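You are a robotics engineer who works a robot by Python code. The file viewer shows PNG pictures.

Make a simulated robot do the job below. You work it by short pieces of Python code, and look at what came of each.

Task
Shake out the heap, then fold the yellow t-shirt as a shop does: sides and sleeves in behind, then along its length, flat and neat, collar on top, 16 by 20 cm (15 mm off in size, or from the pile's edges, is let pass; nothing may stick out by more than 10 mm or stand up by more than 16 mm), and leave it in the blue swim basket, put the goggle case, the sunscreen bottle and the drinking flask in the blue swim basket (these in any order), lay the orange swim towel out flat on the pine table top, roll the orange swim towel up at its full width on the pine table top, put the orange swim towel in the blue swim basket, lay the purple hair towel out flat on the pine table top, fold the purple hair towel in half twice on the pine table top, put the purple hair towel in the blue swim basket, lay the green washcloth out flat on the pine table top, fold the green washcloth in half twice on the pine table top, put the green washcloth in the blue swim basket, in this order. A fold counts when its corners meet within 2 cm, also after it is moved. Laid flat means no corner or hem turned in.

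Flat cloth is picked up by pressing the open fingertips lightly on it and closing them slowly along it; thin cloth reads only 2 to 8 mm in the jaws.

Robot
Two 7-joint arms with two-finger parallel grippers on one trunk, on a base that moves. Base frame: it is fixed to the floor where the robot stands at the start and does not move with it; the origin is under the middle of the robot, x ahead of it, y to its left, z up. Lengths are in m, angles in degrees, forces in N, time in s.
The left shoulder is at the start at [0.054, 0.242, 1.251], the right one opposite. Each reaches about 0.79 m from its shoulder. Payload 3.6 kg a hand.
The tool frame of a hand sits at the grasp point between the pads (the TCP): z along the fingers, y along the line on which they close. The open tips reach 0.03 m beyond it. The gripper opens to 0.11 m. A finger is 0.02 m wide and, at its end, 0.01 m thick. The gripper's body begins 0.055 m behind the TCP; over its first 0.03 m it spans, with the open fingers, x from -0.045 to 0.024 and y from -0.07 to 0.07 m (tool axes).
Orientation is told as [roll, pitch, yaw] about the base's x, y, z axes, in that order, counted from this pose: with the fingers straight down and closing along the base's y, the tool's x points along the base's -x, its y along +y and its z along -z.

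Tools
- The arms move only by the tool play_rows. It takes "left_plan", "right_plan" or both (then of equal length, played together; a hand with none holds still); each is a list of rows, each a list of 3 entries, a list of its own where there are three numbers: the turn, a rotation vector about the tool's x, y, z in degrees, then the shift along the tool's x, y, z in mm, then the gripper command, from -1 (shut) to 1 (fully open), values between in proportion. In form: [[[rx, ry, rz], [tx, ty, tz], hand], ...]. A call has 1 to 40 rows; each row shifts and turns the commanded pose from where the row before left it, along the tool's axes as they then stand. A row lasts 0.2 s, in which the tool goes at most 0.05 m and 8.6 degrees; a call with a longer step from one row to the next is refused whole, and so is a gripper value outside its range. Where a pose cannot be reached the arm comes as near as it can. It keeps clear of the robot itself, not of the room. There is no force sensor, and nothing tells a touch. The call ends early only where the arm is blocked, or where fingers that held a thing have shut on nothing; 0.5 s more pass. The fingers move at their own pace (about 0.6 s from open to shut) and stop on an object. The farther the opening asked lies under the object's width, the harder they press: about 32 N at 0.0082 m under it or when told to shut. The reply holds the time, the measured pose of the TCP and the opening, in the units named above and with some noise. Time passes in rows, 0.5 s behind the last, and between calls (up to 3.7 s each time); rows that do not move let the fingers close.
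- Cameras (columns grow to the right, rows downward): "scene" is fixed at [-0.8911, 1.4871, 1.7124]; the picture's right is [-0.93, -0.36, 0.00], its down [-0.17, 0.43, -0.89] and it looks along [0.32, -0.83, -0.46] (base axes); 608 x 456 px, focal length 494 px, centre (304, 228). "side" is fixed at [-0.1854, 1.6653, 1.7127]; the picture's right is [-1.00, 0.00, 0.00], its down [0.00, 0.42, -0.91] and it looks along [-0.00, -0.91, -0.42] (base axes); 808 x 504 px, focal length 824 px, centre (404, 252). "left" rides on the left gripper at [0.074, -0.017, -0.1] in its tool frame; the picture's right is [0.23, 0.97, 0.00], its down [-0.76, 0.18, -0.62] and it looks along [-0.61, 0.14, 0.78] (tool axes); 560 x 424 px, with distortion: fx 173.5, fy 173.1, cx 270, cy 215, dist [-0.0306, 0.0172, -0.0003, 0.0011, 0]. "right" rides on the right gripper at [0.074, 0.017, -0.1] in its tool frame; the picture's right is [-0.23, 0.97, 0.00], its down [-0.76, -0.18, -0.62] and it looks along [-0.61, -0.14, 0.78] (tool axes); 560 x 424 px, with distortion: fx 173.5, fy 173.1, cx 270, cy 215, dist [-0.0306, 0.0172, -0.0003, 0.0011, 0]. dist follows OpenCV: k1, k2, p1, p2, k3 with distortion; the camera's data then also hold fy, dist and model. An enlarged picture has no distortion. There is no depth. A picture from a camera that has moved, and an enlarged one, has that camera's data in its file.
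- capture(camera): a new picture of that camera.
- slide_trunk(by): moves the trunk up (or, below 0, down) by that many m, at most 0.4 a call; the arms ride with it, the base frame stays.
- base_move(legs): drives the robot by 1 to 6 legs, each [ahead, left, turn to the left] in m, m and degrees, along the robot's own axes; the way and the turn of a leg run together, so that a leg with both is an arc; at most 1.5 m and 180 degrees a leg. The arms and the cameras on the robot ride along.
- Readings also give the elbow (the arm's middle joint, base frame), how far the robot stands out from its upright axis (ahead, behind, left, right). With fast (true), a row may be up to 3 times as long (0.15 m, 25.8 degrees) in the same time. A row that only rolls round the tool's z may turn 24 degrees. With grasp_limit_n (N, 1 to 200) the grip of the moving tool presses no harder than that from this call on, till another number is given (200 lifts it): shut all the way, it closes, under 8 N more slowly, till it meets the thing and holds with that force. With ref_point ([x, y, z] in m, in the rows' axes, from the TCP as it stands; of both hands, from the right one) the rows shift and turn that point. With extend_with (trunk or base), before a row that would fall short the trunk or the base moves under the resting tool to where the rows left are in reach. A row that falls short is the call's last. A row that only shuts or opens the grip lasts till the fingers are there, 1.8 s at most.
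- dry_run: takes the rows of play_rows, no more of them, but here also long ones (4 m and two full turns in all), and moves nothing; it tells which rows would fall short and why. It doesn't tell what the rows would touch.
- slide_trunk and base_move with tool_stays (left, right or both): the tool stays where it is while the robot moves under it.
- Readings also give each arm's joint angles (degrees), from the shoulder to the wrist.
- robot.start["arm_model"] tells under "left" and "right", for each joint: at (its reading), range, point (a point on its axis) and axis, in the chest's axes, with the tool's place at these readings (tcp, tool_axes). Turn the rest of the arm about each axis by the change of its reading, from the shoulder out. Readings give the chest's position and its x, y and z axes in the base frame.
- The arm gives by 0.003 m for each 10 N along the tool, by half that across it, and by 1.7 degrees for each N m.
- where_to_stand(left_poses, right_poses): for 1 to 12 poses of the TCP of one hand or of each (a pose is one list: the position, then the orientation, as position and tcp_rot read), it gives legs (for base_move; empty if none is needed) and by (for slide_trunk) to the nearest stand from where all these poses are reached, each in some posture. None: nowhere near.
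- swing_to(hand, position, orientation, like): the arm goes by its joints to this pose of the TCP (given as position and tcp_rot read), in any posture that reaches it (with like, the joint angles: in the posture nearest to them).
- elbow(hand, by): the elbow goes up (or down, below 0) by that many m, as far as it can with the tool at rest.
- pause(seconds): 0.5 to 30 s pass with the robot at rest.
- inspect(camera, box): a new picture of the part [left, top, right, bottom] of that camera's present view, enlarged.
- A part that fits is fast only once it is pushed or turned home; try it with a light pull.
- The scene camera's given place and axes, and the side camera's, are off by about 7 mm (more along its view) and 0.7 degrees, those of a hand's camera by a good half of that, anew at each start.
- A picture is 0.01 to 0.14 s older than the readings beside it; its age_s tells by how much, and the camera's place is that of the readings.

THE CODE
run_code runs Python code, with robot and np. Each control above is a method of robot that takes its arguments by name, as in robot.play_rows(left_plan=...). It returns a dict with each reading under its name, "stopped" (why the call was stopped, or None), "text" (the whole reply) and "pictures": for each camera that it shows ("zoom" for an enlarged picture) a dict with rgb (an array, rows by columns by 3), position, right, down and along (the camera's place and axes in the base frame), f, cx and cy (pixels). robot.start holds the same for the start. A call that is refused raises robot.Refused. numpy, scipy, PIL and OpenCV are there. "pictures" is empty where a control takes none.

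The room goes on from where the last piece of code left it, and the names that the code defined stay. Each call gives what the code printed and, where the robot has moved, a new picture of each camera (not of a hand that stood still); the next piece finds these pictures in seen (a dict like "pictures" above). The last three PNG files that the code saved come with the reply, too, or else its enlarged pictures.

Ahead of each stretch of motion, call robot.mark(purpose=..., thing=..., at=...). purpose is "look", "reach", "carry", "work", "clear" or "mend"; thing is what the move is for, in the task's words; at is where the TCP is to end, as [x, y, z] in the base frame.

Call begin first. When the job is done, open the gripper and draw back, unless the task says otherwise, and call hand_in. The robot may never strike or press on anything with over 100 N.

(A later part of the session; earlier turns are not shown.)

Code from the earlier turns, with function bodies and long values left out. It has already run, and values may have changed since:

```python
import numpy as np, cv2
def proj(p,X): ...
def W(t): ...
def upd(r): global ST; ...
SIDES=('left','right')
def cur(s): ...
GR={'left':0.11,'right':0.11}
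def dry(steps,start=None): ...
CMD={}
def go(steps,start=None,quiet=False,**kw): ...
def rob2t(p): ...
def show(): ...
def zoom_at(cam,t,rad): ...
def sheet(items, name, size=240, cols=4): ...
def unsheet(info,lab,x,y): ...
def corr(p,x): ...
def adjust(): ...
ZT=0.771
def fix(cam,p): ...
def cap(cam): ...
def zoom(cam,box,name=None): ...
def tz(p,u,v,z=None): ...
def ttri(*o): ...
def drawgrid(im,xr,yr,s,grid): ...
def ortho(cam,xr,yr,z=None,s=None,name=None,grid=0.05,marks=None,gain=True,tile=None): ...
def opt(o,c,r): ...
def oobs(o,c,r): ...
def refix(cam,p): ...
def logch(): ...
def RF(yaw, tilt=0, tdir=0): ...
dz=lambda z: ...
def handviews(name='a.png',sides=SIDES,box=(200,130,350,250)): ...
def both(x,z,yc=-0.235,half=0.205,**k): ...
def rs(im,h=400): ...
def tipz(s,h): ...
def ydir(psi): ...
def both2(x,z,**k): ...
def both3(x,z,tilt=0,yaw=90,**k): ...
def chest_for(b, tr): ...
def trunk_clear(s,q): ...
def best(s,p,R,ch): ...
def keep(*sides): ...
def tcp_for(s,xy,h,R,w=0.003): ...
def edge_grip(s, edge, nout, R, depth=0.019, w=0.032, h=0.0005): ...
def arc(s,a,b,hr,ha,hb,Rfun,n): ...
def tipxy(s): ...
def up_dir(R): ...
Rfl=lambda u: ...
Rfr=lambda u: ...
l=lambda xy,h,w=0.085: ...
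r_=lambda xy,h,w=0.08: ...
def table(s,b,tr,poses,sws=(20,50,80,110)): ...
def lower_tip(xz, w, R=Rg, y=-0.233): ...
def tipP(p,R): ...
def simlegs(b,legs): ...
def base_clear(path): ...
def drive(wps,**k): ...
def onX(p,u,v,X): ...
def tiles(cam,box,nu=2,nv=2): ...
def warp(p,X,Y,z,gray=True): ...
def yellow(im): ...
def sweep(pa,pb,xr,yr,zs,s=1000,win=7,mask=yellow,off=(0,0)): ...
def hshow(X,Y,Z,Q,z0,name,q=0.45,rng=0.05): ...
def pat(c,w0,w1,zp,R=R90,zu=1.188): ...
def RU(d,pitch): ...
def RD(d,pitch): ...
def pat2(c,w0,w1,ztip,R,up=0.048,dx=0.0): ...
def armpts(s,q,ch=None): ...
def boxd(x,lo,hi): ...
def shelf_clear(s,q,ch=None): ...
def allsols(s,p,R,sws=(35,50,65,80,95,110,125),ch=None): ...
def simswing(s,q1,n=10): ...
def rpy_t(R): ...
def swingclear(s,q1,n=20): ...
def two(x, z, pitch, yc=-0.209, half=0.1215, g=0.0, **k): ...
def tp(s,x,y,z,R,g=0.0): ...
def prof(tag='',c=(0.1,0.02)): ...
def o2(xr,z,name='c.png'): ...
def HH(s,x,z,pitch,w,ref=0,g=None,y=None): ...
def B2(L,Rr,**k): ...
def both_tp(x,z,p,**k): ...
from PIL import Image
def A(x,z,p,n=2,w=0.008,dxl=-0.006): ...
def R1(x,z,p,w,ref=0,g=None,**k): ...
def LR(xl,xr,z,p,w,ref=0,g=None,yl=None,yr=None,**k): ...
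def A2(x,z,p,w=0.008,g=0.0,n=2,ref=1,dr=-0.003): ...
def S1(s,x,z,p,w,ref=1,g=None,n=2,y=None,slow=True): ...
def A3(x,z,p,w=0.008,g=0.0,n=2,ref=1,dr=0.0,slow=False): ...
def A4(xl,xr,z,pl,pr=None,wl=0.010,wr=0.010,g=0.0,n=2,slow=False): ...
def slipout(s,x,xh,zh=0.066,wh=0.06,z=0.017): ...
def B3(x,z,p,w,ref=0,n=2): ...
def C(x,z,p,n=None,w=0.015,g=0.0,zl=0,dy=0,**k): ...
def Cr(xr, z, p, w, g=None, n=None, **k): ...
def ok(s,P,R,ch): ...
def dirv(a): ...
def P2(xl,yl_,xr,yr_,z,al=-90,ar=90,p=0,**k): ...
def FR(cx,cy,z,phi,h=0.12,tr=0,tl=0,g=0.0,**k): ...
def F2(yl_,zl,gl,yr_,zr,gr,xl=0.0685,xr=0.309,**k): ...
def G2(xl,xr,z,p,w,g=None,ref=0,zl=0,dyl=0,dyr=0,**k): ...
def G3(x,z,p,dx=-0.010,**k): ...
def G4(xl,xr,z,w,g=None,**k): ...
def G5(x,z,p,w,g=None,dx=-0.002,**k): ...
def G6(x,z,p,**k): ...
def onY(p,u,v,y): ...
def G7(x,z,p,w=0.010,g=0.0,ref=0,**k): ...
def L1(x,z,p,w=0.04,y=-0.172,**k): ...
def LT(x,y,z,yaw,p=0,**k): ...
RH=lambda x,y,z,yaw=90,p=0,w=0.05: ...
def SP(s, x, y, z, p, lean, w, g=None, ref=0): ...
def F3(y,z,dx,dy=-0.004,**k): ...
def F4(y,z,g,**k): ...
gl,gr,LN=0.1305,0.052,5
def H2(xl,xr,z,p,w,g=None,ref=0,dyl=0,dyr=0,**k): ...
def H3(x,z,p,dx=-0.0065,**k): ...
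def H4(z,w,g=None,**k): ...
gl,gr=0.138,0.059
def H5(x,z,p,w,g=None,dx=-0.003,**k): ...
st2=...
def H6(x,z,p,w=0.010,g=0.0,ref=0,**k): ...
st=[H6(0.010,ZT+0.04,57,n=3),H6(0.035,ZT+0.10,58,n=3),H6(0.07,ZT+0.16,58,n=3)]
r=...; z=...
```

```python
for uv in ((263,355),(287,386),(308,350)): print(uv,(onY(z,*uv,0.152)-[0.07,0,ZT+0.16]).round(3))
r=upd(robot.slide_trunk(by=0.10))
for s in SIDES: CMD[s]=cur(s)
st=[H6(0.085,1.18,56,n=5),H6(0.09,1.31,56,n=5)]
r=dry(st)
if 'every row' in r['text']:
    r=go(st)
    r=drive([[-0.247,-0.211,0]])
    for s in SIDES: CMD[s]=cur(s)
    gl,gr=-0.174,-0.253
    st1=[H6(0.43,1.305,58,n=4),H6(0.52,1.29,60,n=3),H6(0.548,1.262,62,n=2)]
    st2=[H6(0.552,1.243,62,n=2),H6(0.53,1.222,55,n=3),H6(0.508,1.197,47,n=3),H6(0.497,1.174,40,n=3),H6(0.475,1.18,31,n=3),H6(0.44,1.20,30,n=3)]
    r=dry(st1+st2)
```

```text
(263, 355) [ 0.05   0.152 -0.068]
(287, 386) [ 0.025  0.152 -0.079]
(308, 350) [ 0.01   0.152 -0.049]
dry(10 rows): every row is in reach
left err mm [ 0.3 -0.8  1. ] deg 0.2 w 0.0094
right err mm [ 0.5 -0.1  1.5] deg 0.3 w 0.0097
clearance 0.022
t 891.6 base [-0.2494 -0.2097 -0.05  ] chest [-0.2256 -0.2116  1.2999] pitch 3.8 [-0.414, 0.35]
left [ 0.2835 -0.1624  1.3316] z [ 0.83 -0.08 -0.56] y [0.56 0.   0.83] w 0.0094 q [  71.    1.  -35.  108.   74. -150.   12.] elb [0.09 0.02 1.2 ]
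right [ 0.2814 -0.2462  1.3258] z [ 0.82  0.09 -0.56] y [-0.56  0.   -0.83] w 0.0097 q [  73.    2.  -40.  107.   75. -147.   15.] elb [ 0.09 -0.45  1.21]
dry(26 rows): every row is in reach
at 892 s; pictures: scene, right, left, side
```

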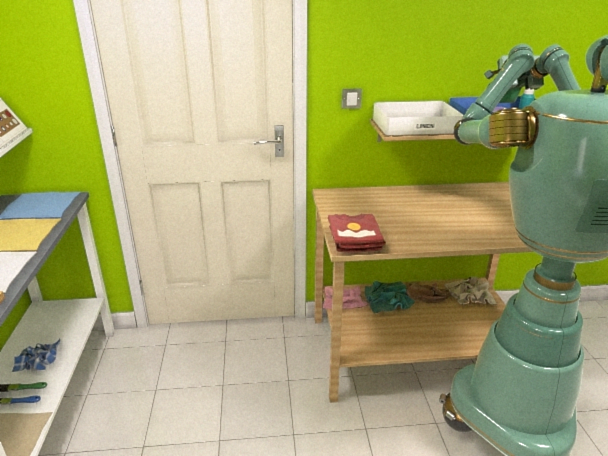

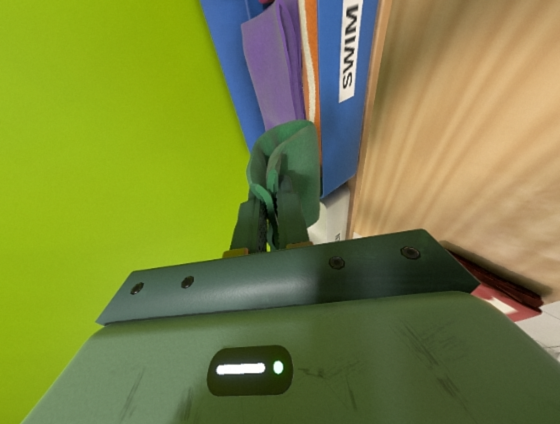

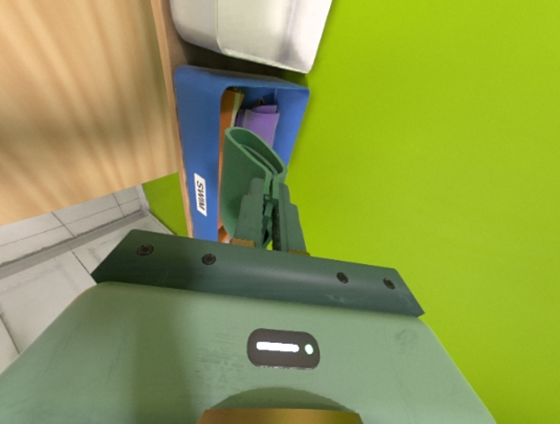

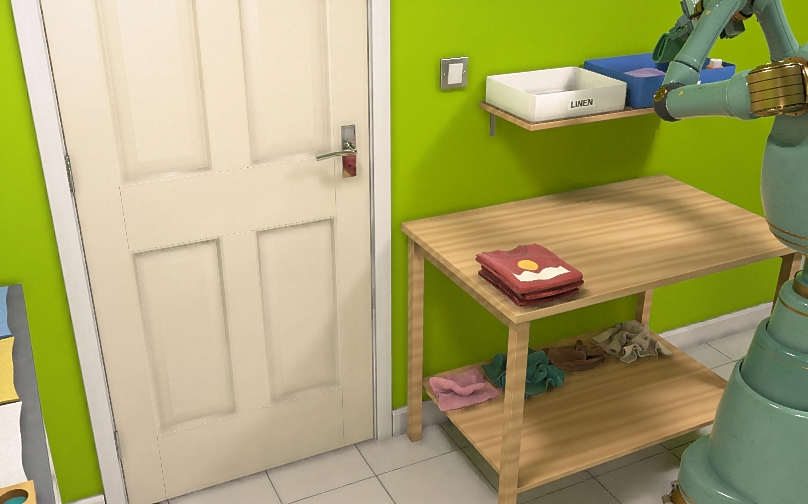

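```python
st2=[H6(0.551,1.238,62,n=3),H6(0.528,1.221,55,n=3),H6(0.506,1.198,47,n=3),H6(0.495,1.176,40,n=3)]
r=go(st1)
handviews('a.png',box=(130,60,420,280))
pl=cap('left')
if not r.get('stopped'):
    r=go(st2,start=keep())
    handviews('b.png',box=(170,100,380,260))
    o1=ortho('left',(0.42,0.65),(-0.26,-0.12),z=1.165,tile=2.5,s=3500)
    o2_=ortho('right',(0.42,0.65),(-0.36,-0.22),z=1.165,tile=2.5,s=3500)
    Image.fromarray(np.concatenate([drawgrid(o['im'].copy(),o['xr'],o['yr'],o['s'],0.05) for o in (o1,o2_)],1)).save('c.png');show()
```

```text
left err mm [-1.4  1.7  0.9] deg 0.2 w 0.0094
right err mm [-1.2  1.6  0.8] deg 0.4 w 0.0097
left err mm [-1.4  0.3  1. ] deg 0.4 w 0.0094
right err mm [-1.1  1.6  1.1] deg 0.1 w 0.0097
None left scale 3500 cam at [ 0.401 -0.086  1.26 ]
None right scale 3500 cam at [ 0.404 -0.332  1.26 ]
t 897.2 base [-0.2497 -0.2093 -0.05  ] chest [-0.2271 -0.21    1.2999] pitch 3.8 [-0.414, 0.35]
left [ 0.4743 -0.1711  1.2041] z [ 0.64 -0.09 -0.76] y [ 0.76 -0.    0.65] w 0.0094 q [ 87.  -8. -42.  33.  52. -83. -38.] elb [ 0.1  -0.03  1.28]
right [ 0.4717 -0.254   1.1988] z [ 0.64  0.09 -0.76] y [-0.77  0.   -0.64] w 0.0097 q [ 85.  -6. -44.  37.  54. -85. -36.] elb [ 0.1  -0.4   1.27]
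at 897 s; pictures: scene, right, left, side, a.png, b.png, c.png
```

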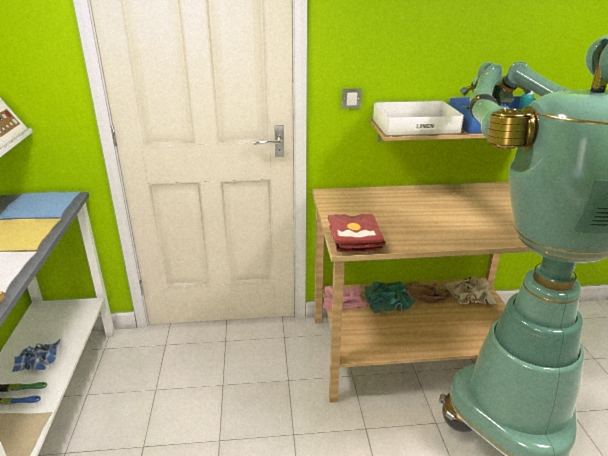

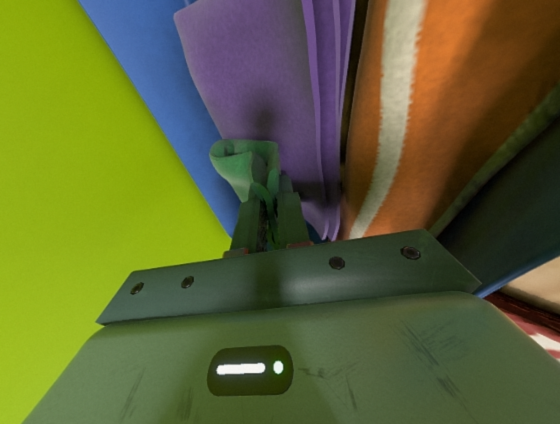

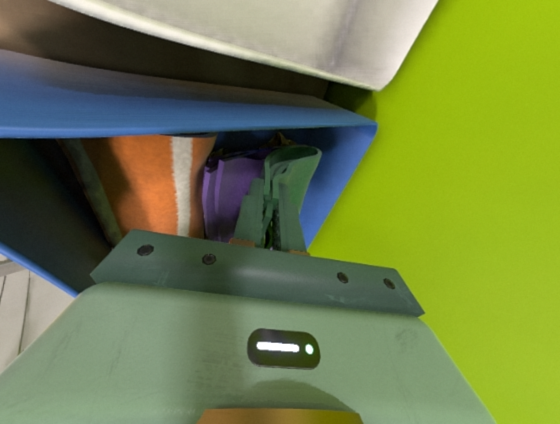

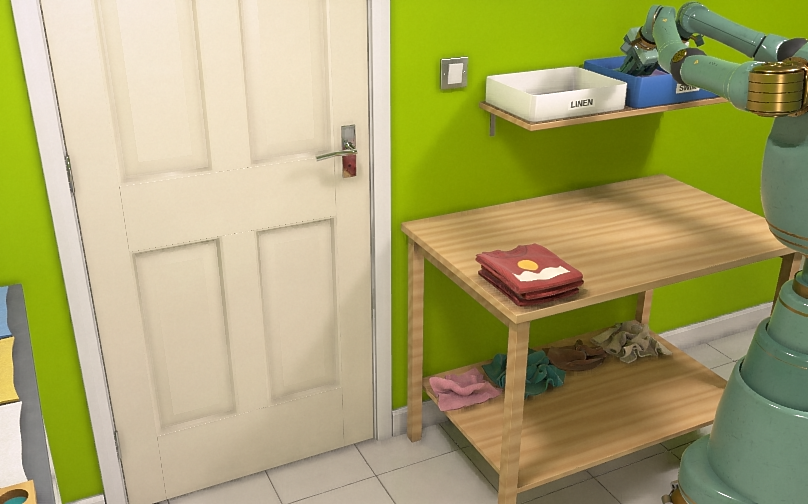

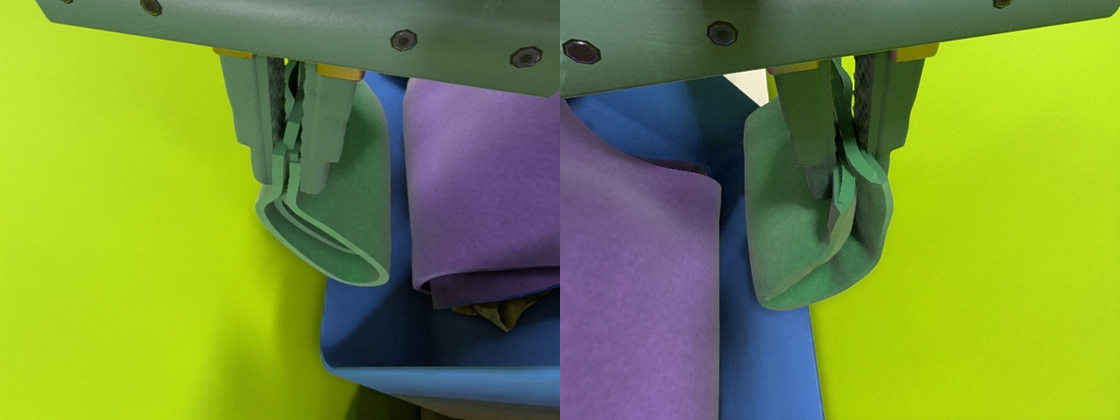

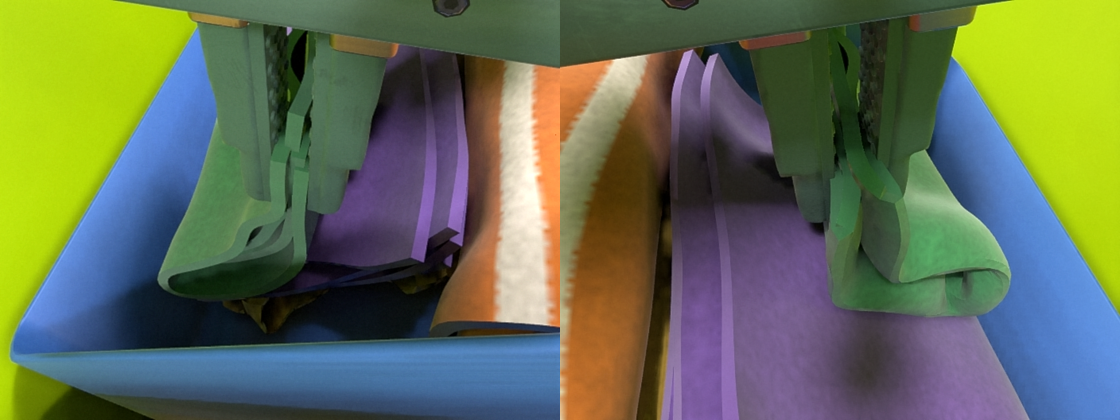

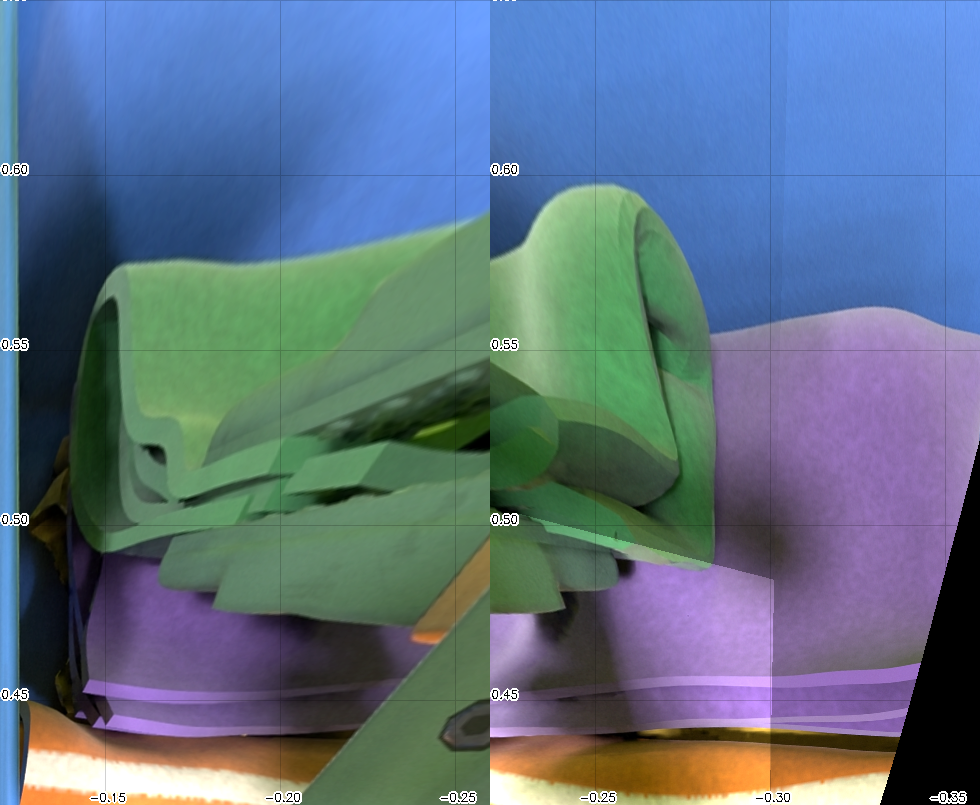

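```python
robot.mark(purpose='clear',thing='green washcloth',at=list(W([0.42,gl,1.25])))
GR['left']=0.0094;GR['right']=0.0097
def H7(x,z,p,w=0.036,**k): return H6(x,z,p,w=w,g=w,ref=-1,**k)
st=[H7(0.489,1.171,40,n=5,slow=True),H7(0.479,1.163,36,n=2),H7(0.462,1.165,31,n=3),H7(0.440,1.172,28,n=3),H7(0.420,1.195,28,n=2),H7(0.412,1.222,28,n=2)]
r=dry(st,start=keep())
if 'every row' in r['text']:
    r=go(st,start=keep())
    handviews('b.png',box=(200,100,380,235))
    o1=ortho('left',(0.40,0.65),(-0.26,-0.12),z=1.165,tile=3,s=3200)
    o2_=ortho('right',(0.40,0.65),(-0.40,-0.22),z=1.165,tile=3,s=3200)
    Image.fromarray(np.concatenate([drawgrid(o['im'].copy(),o['xr'],o['yr'],o['s'],0.05) for o in (o1,o2_)],1)).save('c.png')
    c=W(np.array([[0.462,-0.16,1.152]]))
    pc=proj(cap('left'),c)[0];Z7=zoom('left',(pc[0]-28,pc[1]-21,pc[0]+28,pc[1]+21),'a.png')
```

```text
dry(17 rows): every row is in reach
left err mm [-1.3  1.5  0.8] deg 0.1 w 0.0364
right err mm [-1.7  1.9  0.4] deg 0.1 w 0.036
None left scale 3200 cam at [ 0.354 -0.085  1.332]
None right scale 3200 cam at [ 0.355 -0.332  1.33 ]
at 901 s; pictures: scene, right, left, side, b.png, c.png, a.png
```

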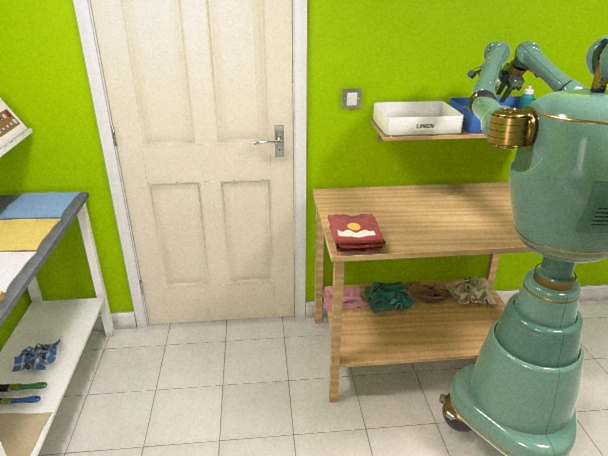

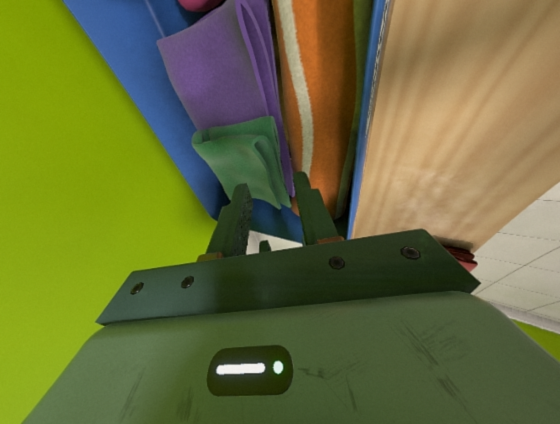

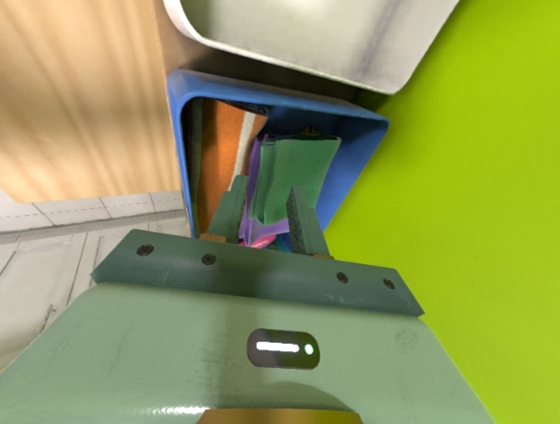

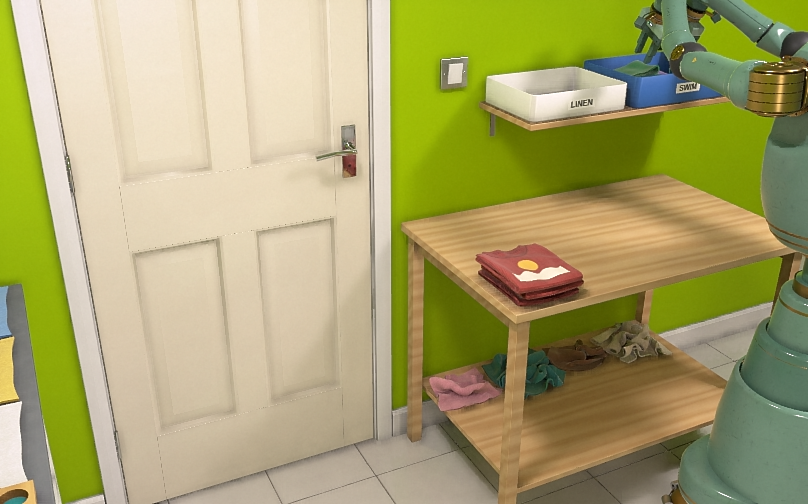

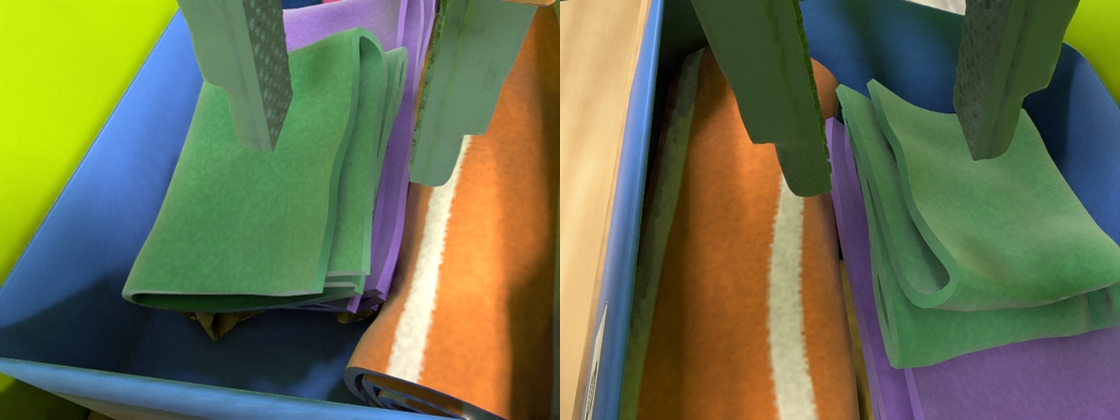

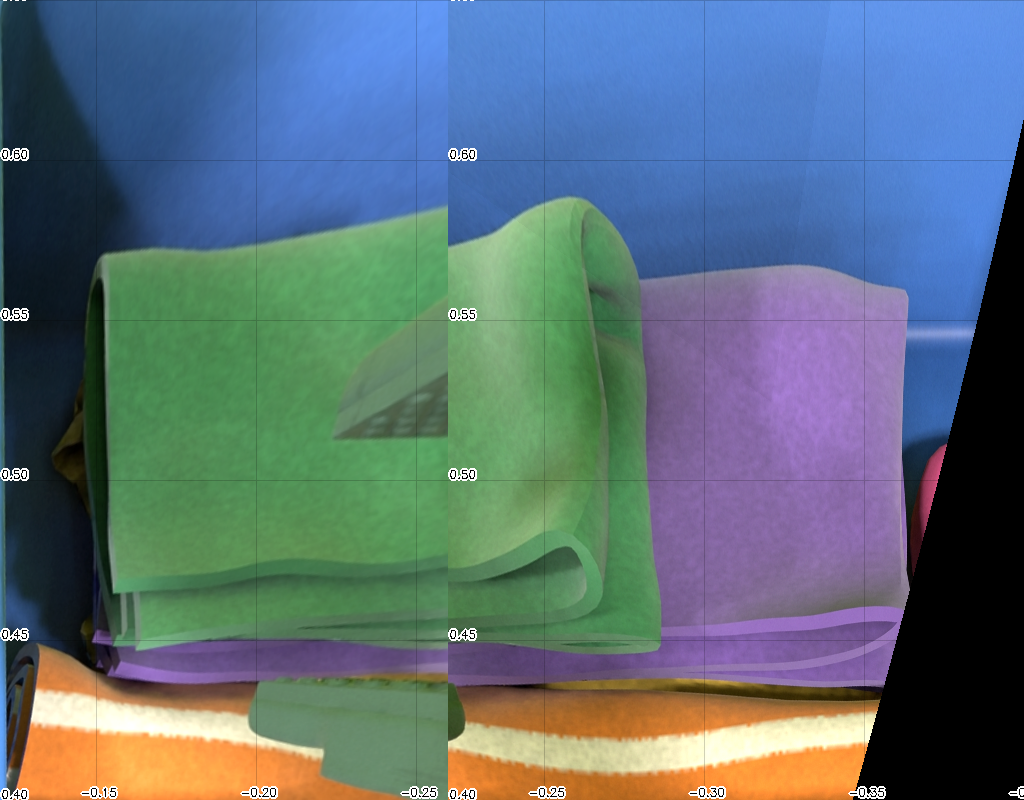

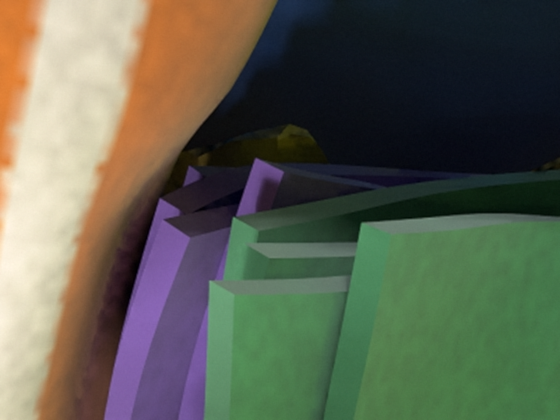

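```python
pc=proj(cap('right'),c+[0,0,0.008])[0];ZR4=zoom('right',(pc[0]-20,pc[1]-15,pc[0]+20,pc[1]+15),'b.png')
st=[dict(left=SP('left',0.36,-0.135,1.25-ZT,28,LN,0.05),right=SP('right',0.36,-0.29,1.25-ZT,28,LN,0.05),n=3)]
r=go(st,start=keep())
pc=proj(cap('left'),c)[0];Z8=zoom('left',(pc[0]-20,pc[1]-15,pc[0]+20,pc[1]+15),'a.png')
pc=proj(cap('right'),c+[0,0,0.008])[0];ZR5=zoom('right',(pc[0]-16,pc[1]-12,pc[0]+16,pc[1]+12),'c.png')
```

```text
left err mm [-1.8  0.5  0.7] deg 0.2 w 0.0504
right err mm [-1.7  2.1  0.3] deg 0.1 w 0.05
at 903 s; pictures: scene, right, left, side, b.png, a.png, c.png
```

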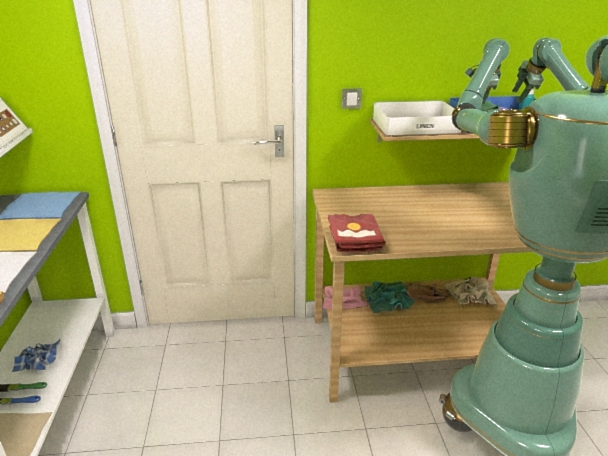

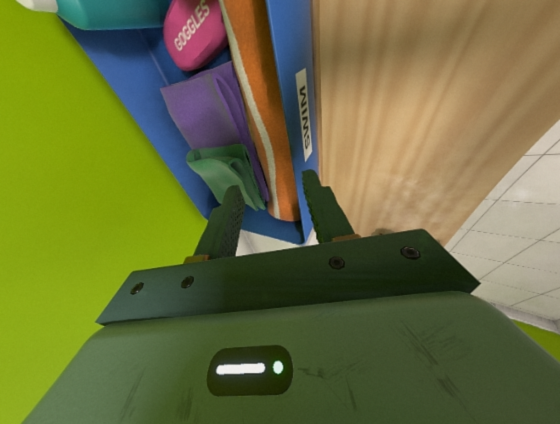

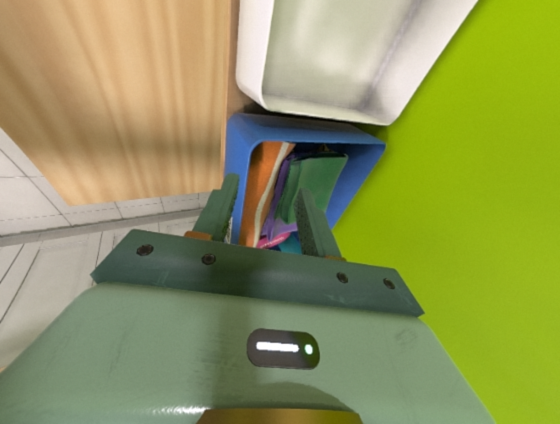

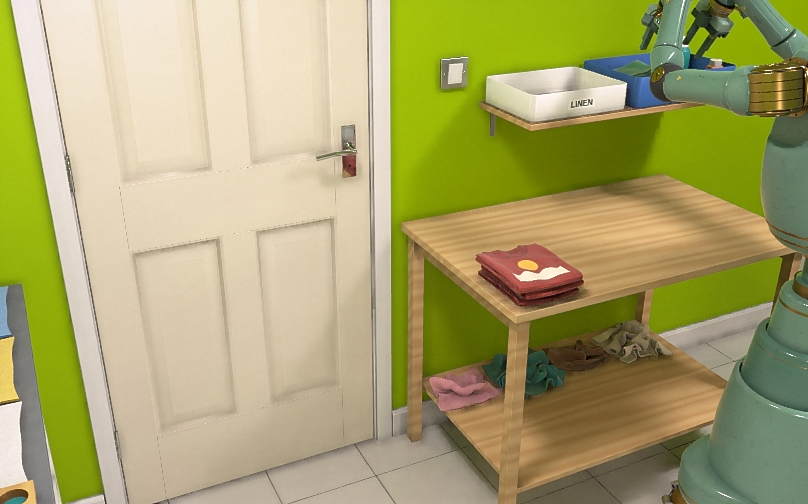

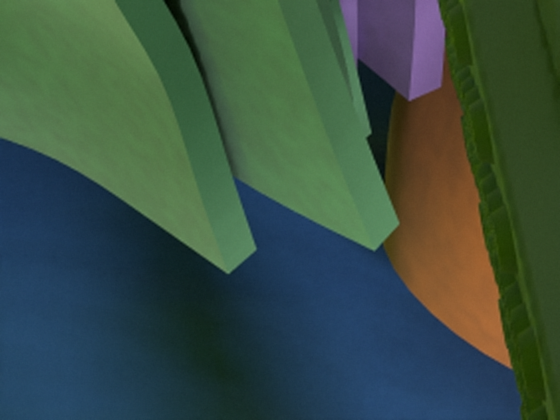

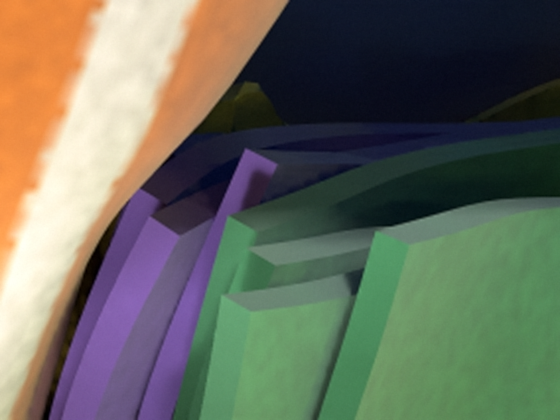

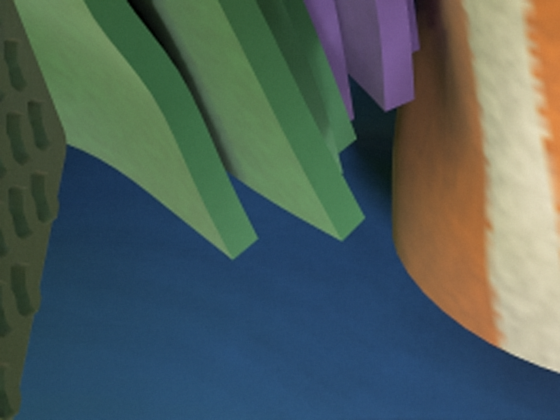

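```python
G={'4':[(Z7,361,223),(Z8,376,228),(ZR4,257,249),(ZR5,258,239)],'3':[(Z7,209,282),(Z8,223,295),(ZR4,400,223),(ZR5,366,218)],'2':[(Z7,250,243),(Z8,252,248)],'1':[(Z7,233,218),(Z8,228,216),(ZR4,371,134),(ZR5,357,138)]}
Pp={'4':[(Z7,256,158),(Z8,246,148)],'3':[(Z7,166,221),(Z8,151,218),(ZR4,441,87),(ZR5,414,99)],'2':[(Z7,159,198),(Z8,139,188)]}
for nm,ob in (('green',G),('purple',Pp)):
    Q={}
    for k,o in ob.items():
        X,e=ttri(*o);Q[k]=ttri(*o[:2])[0];print(nm,k,X.round(4),e,' left only',Q[k].round(4))
    if nm=='purple':
        for zz in (1.115,1.12,1.125): print('  l1 ray',tz(Z7,189,165,zz).round(4))
        Q['1']=tz(Z7,189,165,1.119)
    for a in Q:
        for b in Q:
            if a<b: print('  ',a,b,'3D',round(np.linalg.norm(Q[a]-Q[b]),4),'across',round(np.linalg.norm((Q[a]-Q[b])[:2]),4))
```

```text
green 4 [ 0.4662 -0.1566  1.1619] [0.0003, 0.0001, 0.0003, 0.0]  left only [ 0.4672 -0.1571  1.161 ]
green 3 [ 0.448  -0.164   1.1619] [0.0003, 0.0001, 0.0003, 0.0001]  left only [ 0.4484 -0.1642  1.1615]
green 2 [ 0.4574 -0.1633  1.1534] [0.0002, 0.0002]  left only [ 0.4574 -0.1633  1.1534]
green 1 [ 0.4574 -0.1627  1.1475] [0.0004, 0.0001, 0.0003, 0.0002]  left only [ 0.4585 -0.1633  1.1463]
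   3 4 3D 0.02 across 0.02
   2 4 3D 0.0138 across 0.0116
   2 3 3D 0.0121 across 0.009
   1 4 3D 0.0181 across 0.0106
   1 3 3D 0.0183 across 0.0101
   1 2 3D 0.0072 across 0.0011
purple 4 [ 0.4644 -0.1591  1.1386] [0.0001, 0.0001]  left only [ 0.4644 -0.1591  1.1386]
purple 3 [ 0.4511 -0.1657  1.1419] [0.0007, 0.0002, 0.0005, 0.0003]  left only [ 0.4528 -0.1667  1.14  ]
purple 2 [ 0.4544 -0.1663  1.1341] [0.0001, 0.0001]  left only [ 0.4544 -0.1663  1.1341]
  l1 ray [ 0.4678 -0.1693  1.115 ]
  l1 ray [ 0.4652 -0.1674  1.12  ]
  l1 ray [ 0.4626 -0.1655  1.125 ]
   3 4 3D 0.014 across 0.0139
   2 4 3D 0.0131 across 0.0124
   2 3 3D 0.0061 across 0.0016
   1 4 3D 0.0214 across 0.0088
   1 3 3D 0.0247 across 0.013
   1 2 3D 0.019 across 0.0115
at 903 s; pictures: none, as the robot has not moved
```

```python
robot.mark(purpose='work',thing='green washcloth',at=list(W([0.465,-0.178,1.19])))
def L2(x,z,p,w,g=None,y=-0.178,**k): return dict(left=SP('left',x,y,z-ZT,p,4,w,g=g,ref=-1),**k)
st=[L2(0.425,1.215,32,0.034,y=-0.168,n=3),L2(0.455,1.178,34,0.034,n=3),L2(0.461,1.168,34,0.034,n=2)]
st2=[L2(0.470,1.154,34,0.034,n=3),L2(0.471,1.156,33,0.003,g=0,n=5,slow=True),L2(0.461,1.162,32,0.003,g=0,n=3)]
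r=dry(st+st2,start=keep('left'))
if 'every row' in r['text']:
    r=go(st,start=keep('left'))
    handviews('a.png',sides=('left',),box=(215,135,315,210))
    pc=proj(cap('right'),W(np.array([[0.465,-0.175,1.162]])))[0];zz=zoom('right',(pc[0]-24,pc[1]-18,pc[0]+24,pc[1]+18),'b.png')
```

```text
dry(19 rows): every row is in reach
left err mm [-1.1  0.7  1.3] deg 0.3 w 0.0346
at 906 s; pictures: scene, left, side, a.png, b.png
```

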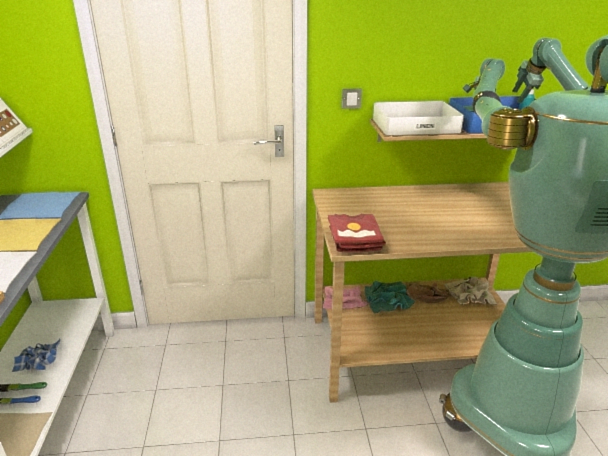

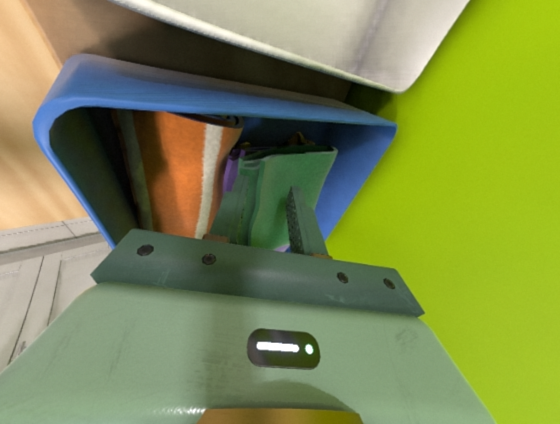

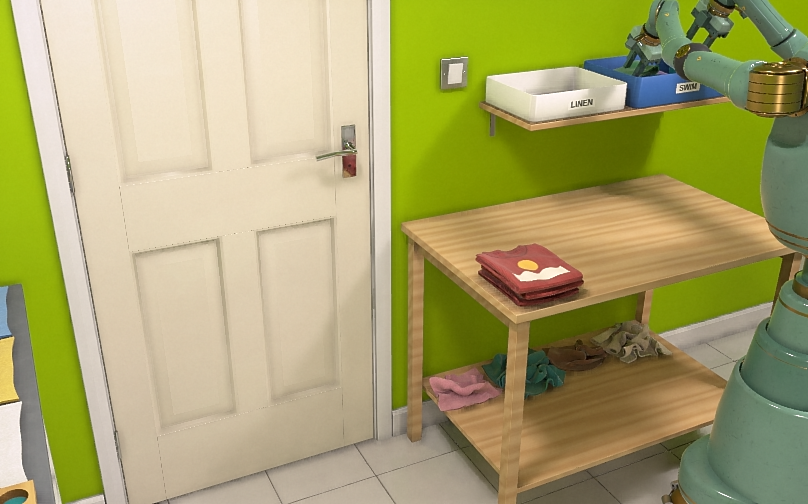

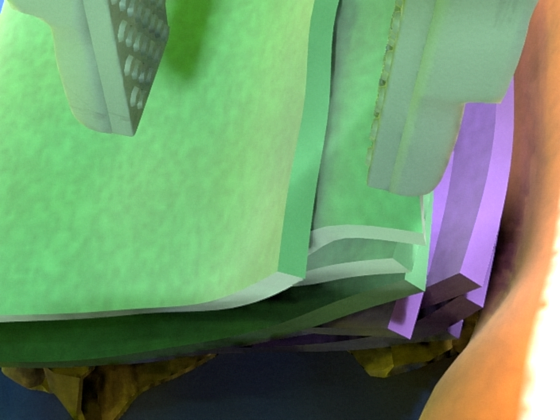

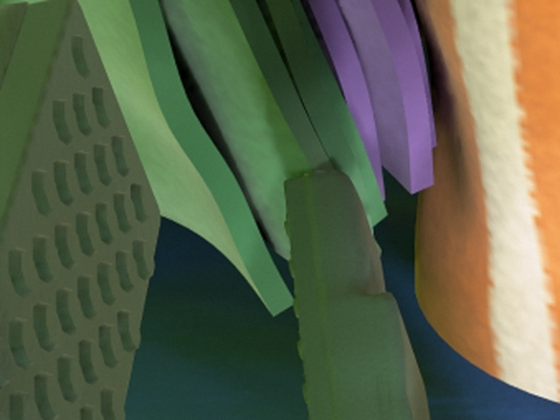

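```python
r=go([L2(0.4725,1.1545,34,0.034,n=4)],start=keep('left'))
handviews('a.png',sides=('left',),box=(215,135,315,210))
pc=proj(cap('right'),W(np.array([[0.465,-0.175,1.162]])))[0];zz=zoom('right',(pc[0]-24,pc[1]-18,pc[0]+24,pc[1]+18),'b.png')
```

```text
left err mm [-3.1  2.1  0.7] deg 0.3 w 0.0346
at 907 s; pictures: scene, left, side, a.png, b.png
```

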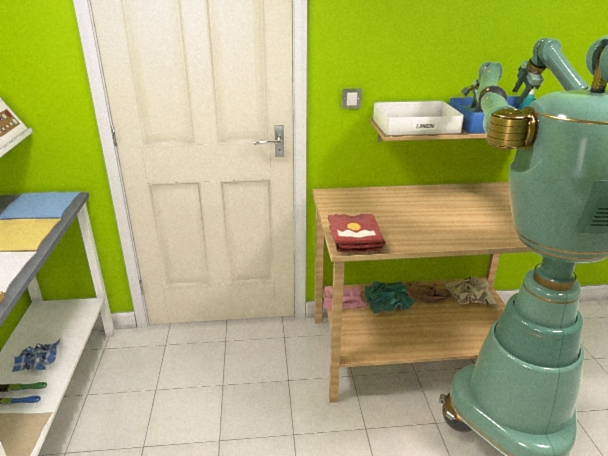

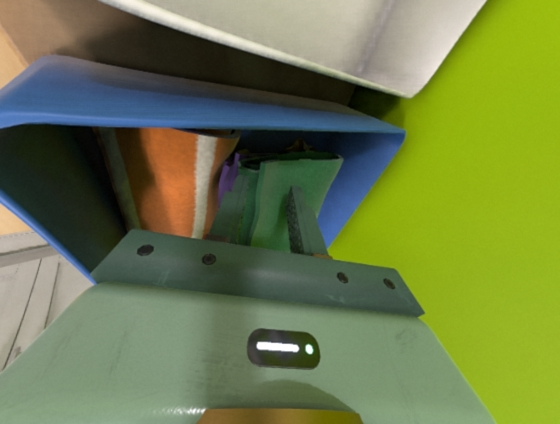

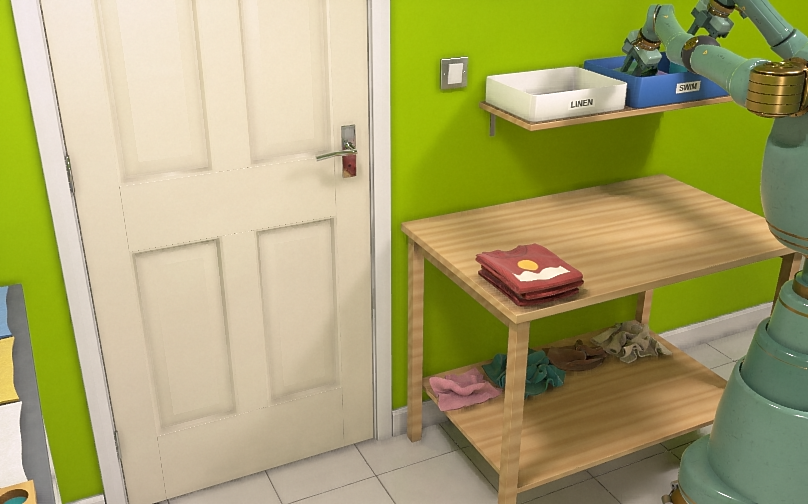

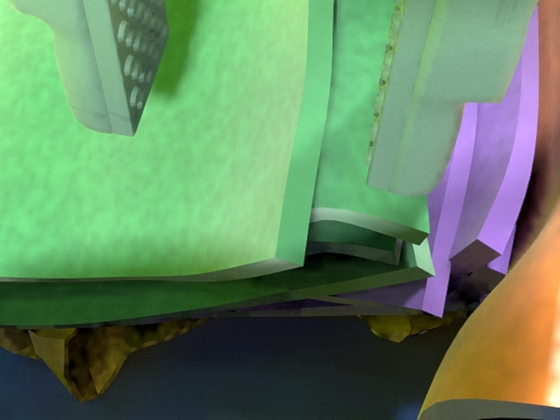

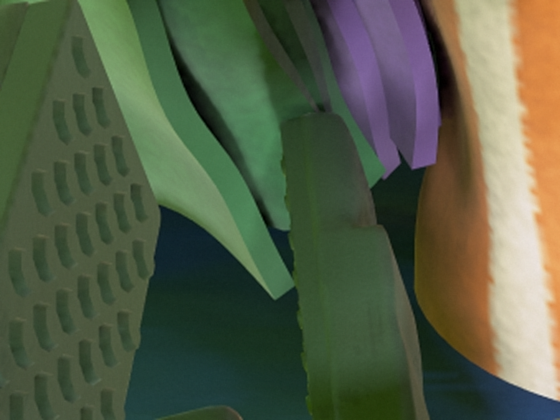

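```python
r=go([L2(0.474,1.1555,34,0.004,g=0.0,n=7,slow=True),L2(0.474,1.1555,34,0.004,g=0.0,n=1)],start=keep('left'))
handviews('a.png',sides=('left',),box=(225,135,315,205))
pc=proj(cap('right'),W(np.array([[0.465,-0.175,1.162]])))[0];zz=zoom('right',(pc[0]-24,pc[1]-18,pc[0]+24,pc[1]+18),'b.png')
```

```text
left err mm [-0.6  0.8  0.6] deg 0.2 w 0.0047
at 909 s; pictures: scene, left, side, a.png, b.png
```

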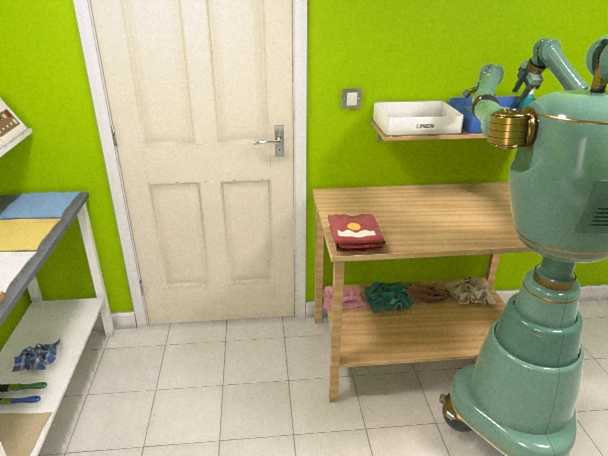

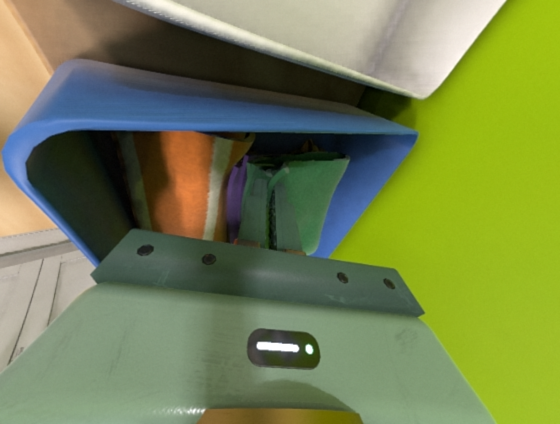

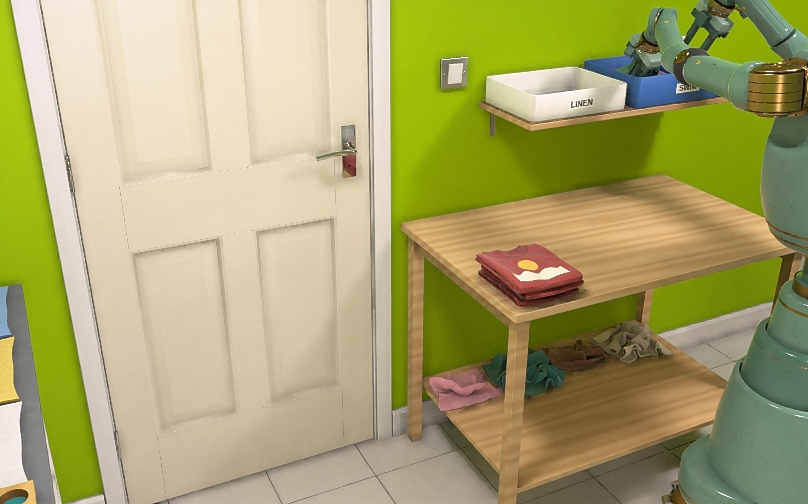

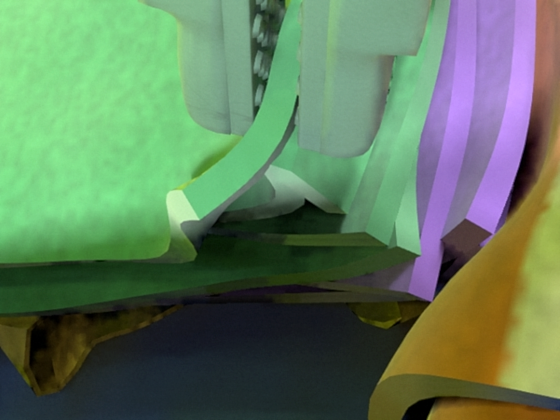

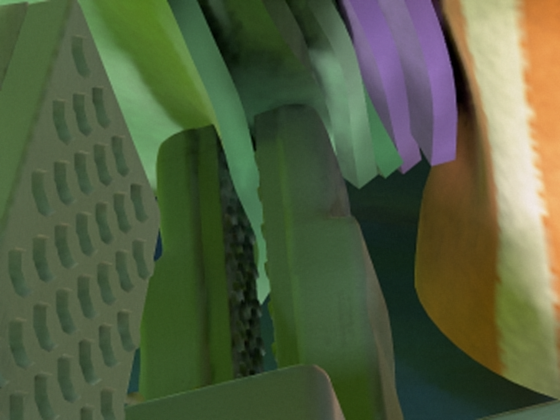

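```python
r=go([L2(0.474,1.164,34,0.004,g=0.0,n=2),L2(0.4625,1.166,34,0.004,g=0.0,y=-0.180,n=3),L2(0.4625,1.166,34,0.004,g=0.0,y=-0.180,n=1)],start=keep('left'))
handviews('c.png',sides=('left',),box=(225,135,315,205))
GR['left']=0.004
robot.mark(purpose='clear',thing='green washcloth',at=list(W([0.43,-0.175,1.24])))
r=go([L2(0.4615,1.167,34,0.028,y=-0.180,n=4,slow=True),L2(0.448,1.178,32,0.034,y=-0.180,n=3,slow=True),L2(0.43,1.205,30,0.04,y=-0.178,n=2)],start=keep('left'))
c=W(np.array([[0.458,-0.162,1.152]]))
pc=proj(cap('left'),c)[0];Z9=zoom('left',(pc[0]-28,pc[1]-21,pc[0]+28,pc[1]+21),'a.png')
pc=proj(cap('right'),c+[0,0,0.004])[0];ZR6=zoom('right',(pc[0]-16,pc[1]-12,pc[0]+16,pc[1]+12),'b.png')
```

```text
left err mm [-1.2  0.4  0.3] deg 0.2 w 0.0047
left err mm [-1.2  0.9  0.8] deg 0.6 w 0.0396
at 913 s; pictures: scene, left, side, c.png, a.png, b.png
```

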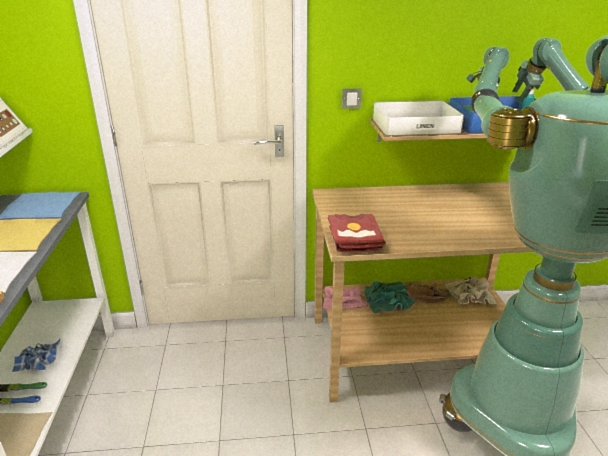

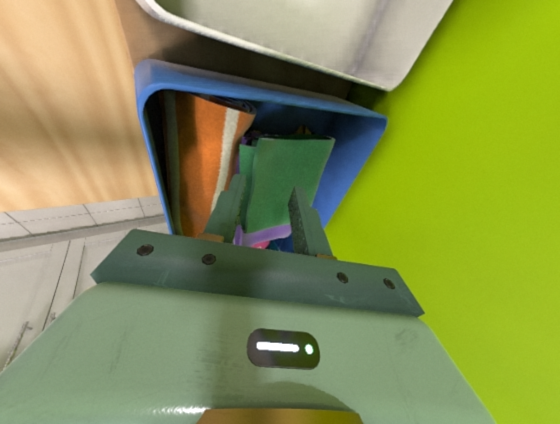

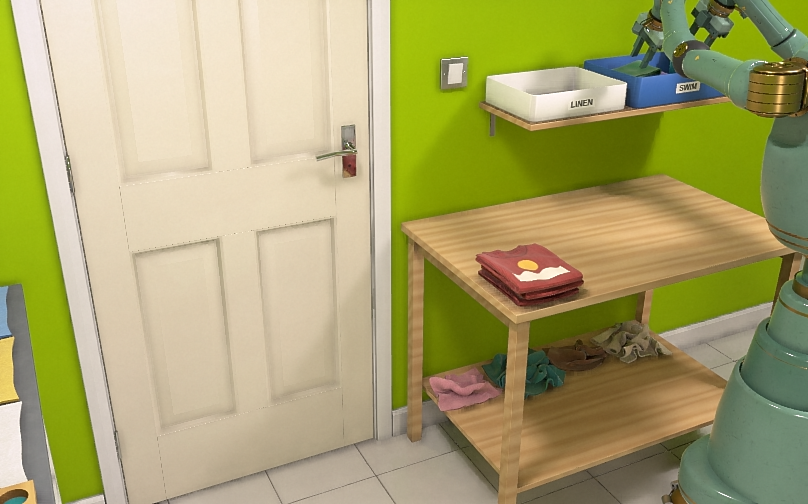

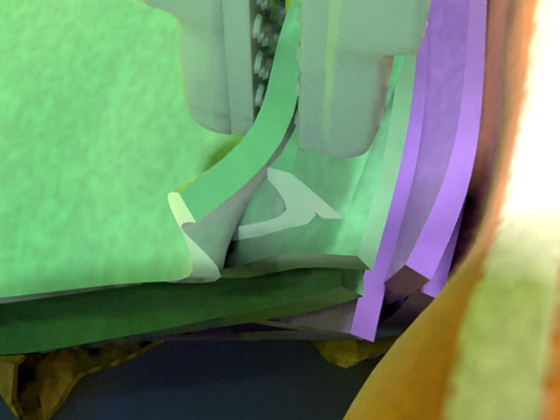

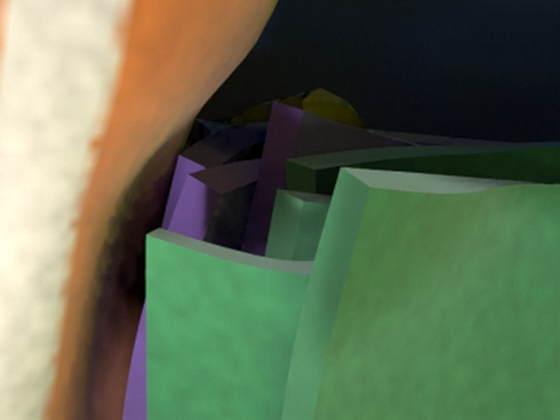

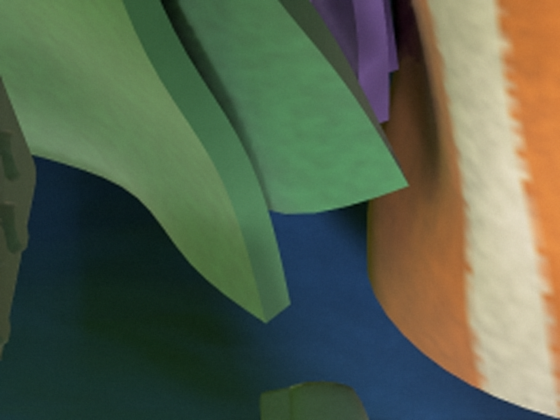

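```python
for k,o in {'4low':[(Z9,342,168),(ZR6,290,304)],'4top':[(Z9,368,184),(ZR6,266,323)],'3top':[(Z9,147,235),(ZR6,408,186)]}.items():
    X,e=ttri(*o);print(k,X.round(4),e)
for nm,uv in (('l1',(288,158)),('l2',(277,190))): print(nm,[tz(Z9,*uv,zz).round(4) for zz in (1.143,1.147,1.151)])
handviews('b.png',box=(200,110,340,230))
o1=ortho('left',(0.41,0.61),(-0.30,-0.12),z=1.16,tile=3,s=3600)
o2_=ortho('right',(0.41,0.61),(-0.31,-0.14),z=1.16,tile=4,s=3600)
Image.fromarray(np.concatenate([drawgrid(o['im'].copy(),o['xr'],o['yr'],o['s'],0.05) for o in (o1,o2_)],1)).save('c.png')
```

```text
4low [ 0.4581 -0.1529  1.1619] [0.0001, 0.0001]
4top [ 0.4593 -0.1529  1.1657] [0.0001, 0.0001]
3top [ 0.4435 -0.1652  1.1498] [0.0001, 0.0001]
l1 [array([ 0.4624, -0.1596,  1.143 ]), array([ 0.4602, -0.158 ,  1.147 ]), array([ 0.458 , -0.1564,  1.151 ])]
l2 [array([ 0.4616, -0.1631,  1.143 ]), array([ 0.4594, -0.1614,  1.147 ]), array([ 0.4573, -0.1598,  1.151 ])]
None left scale 3600 cam at [ 0.368 -0.092  1.314]
None right scale 3600 cam at [ 0.29  -0.369  1.349]
at 913 s; pictures: b.png, c.png
```

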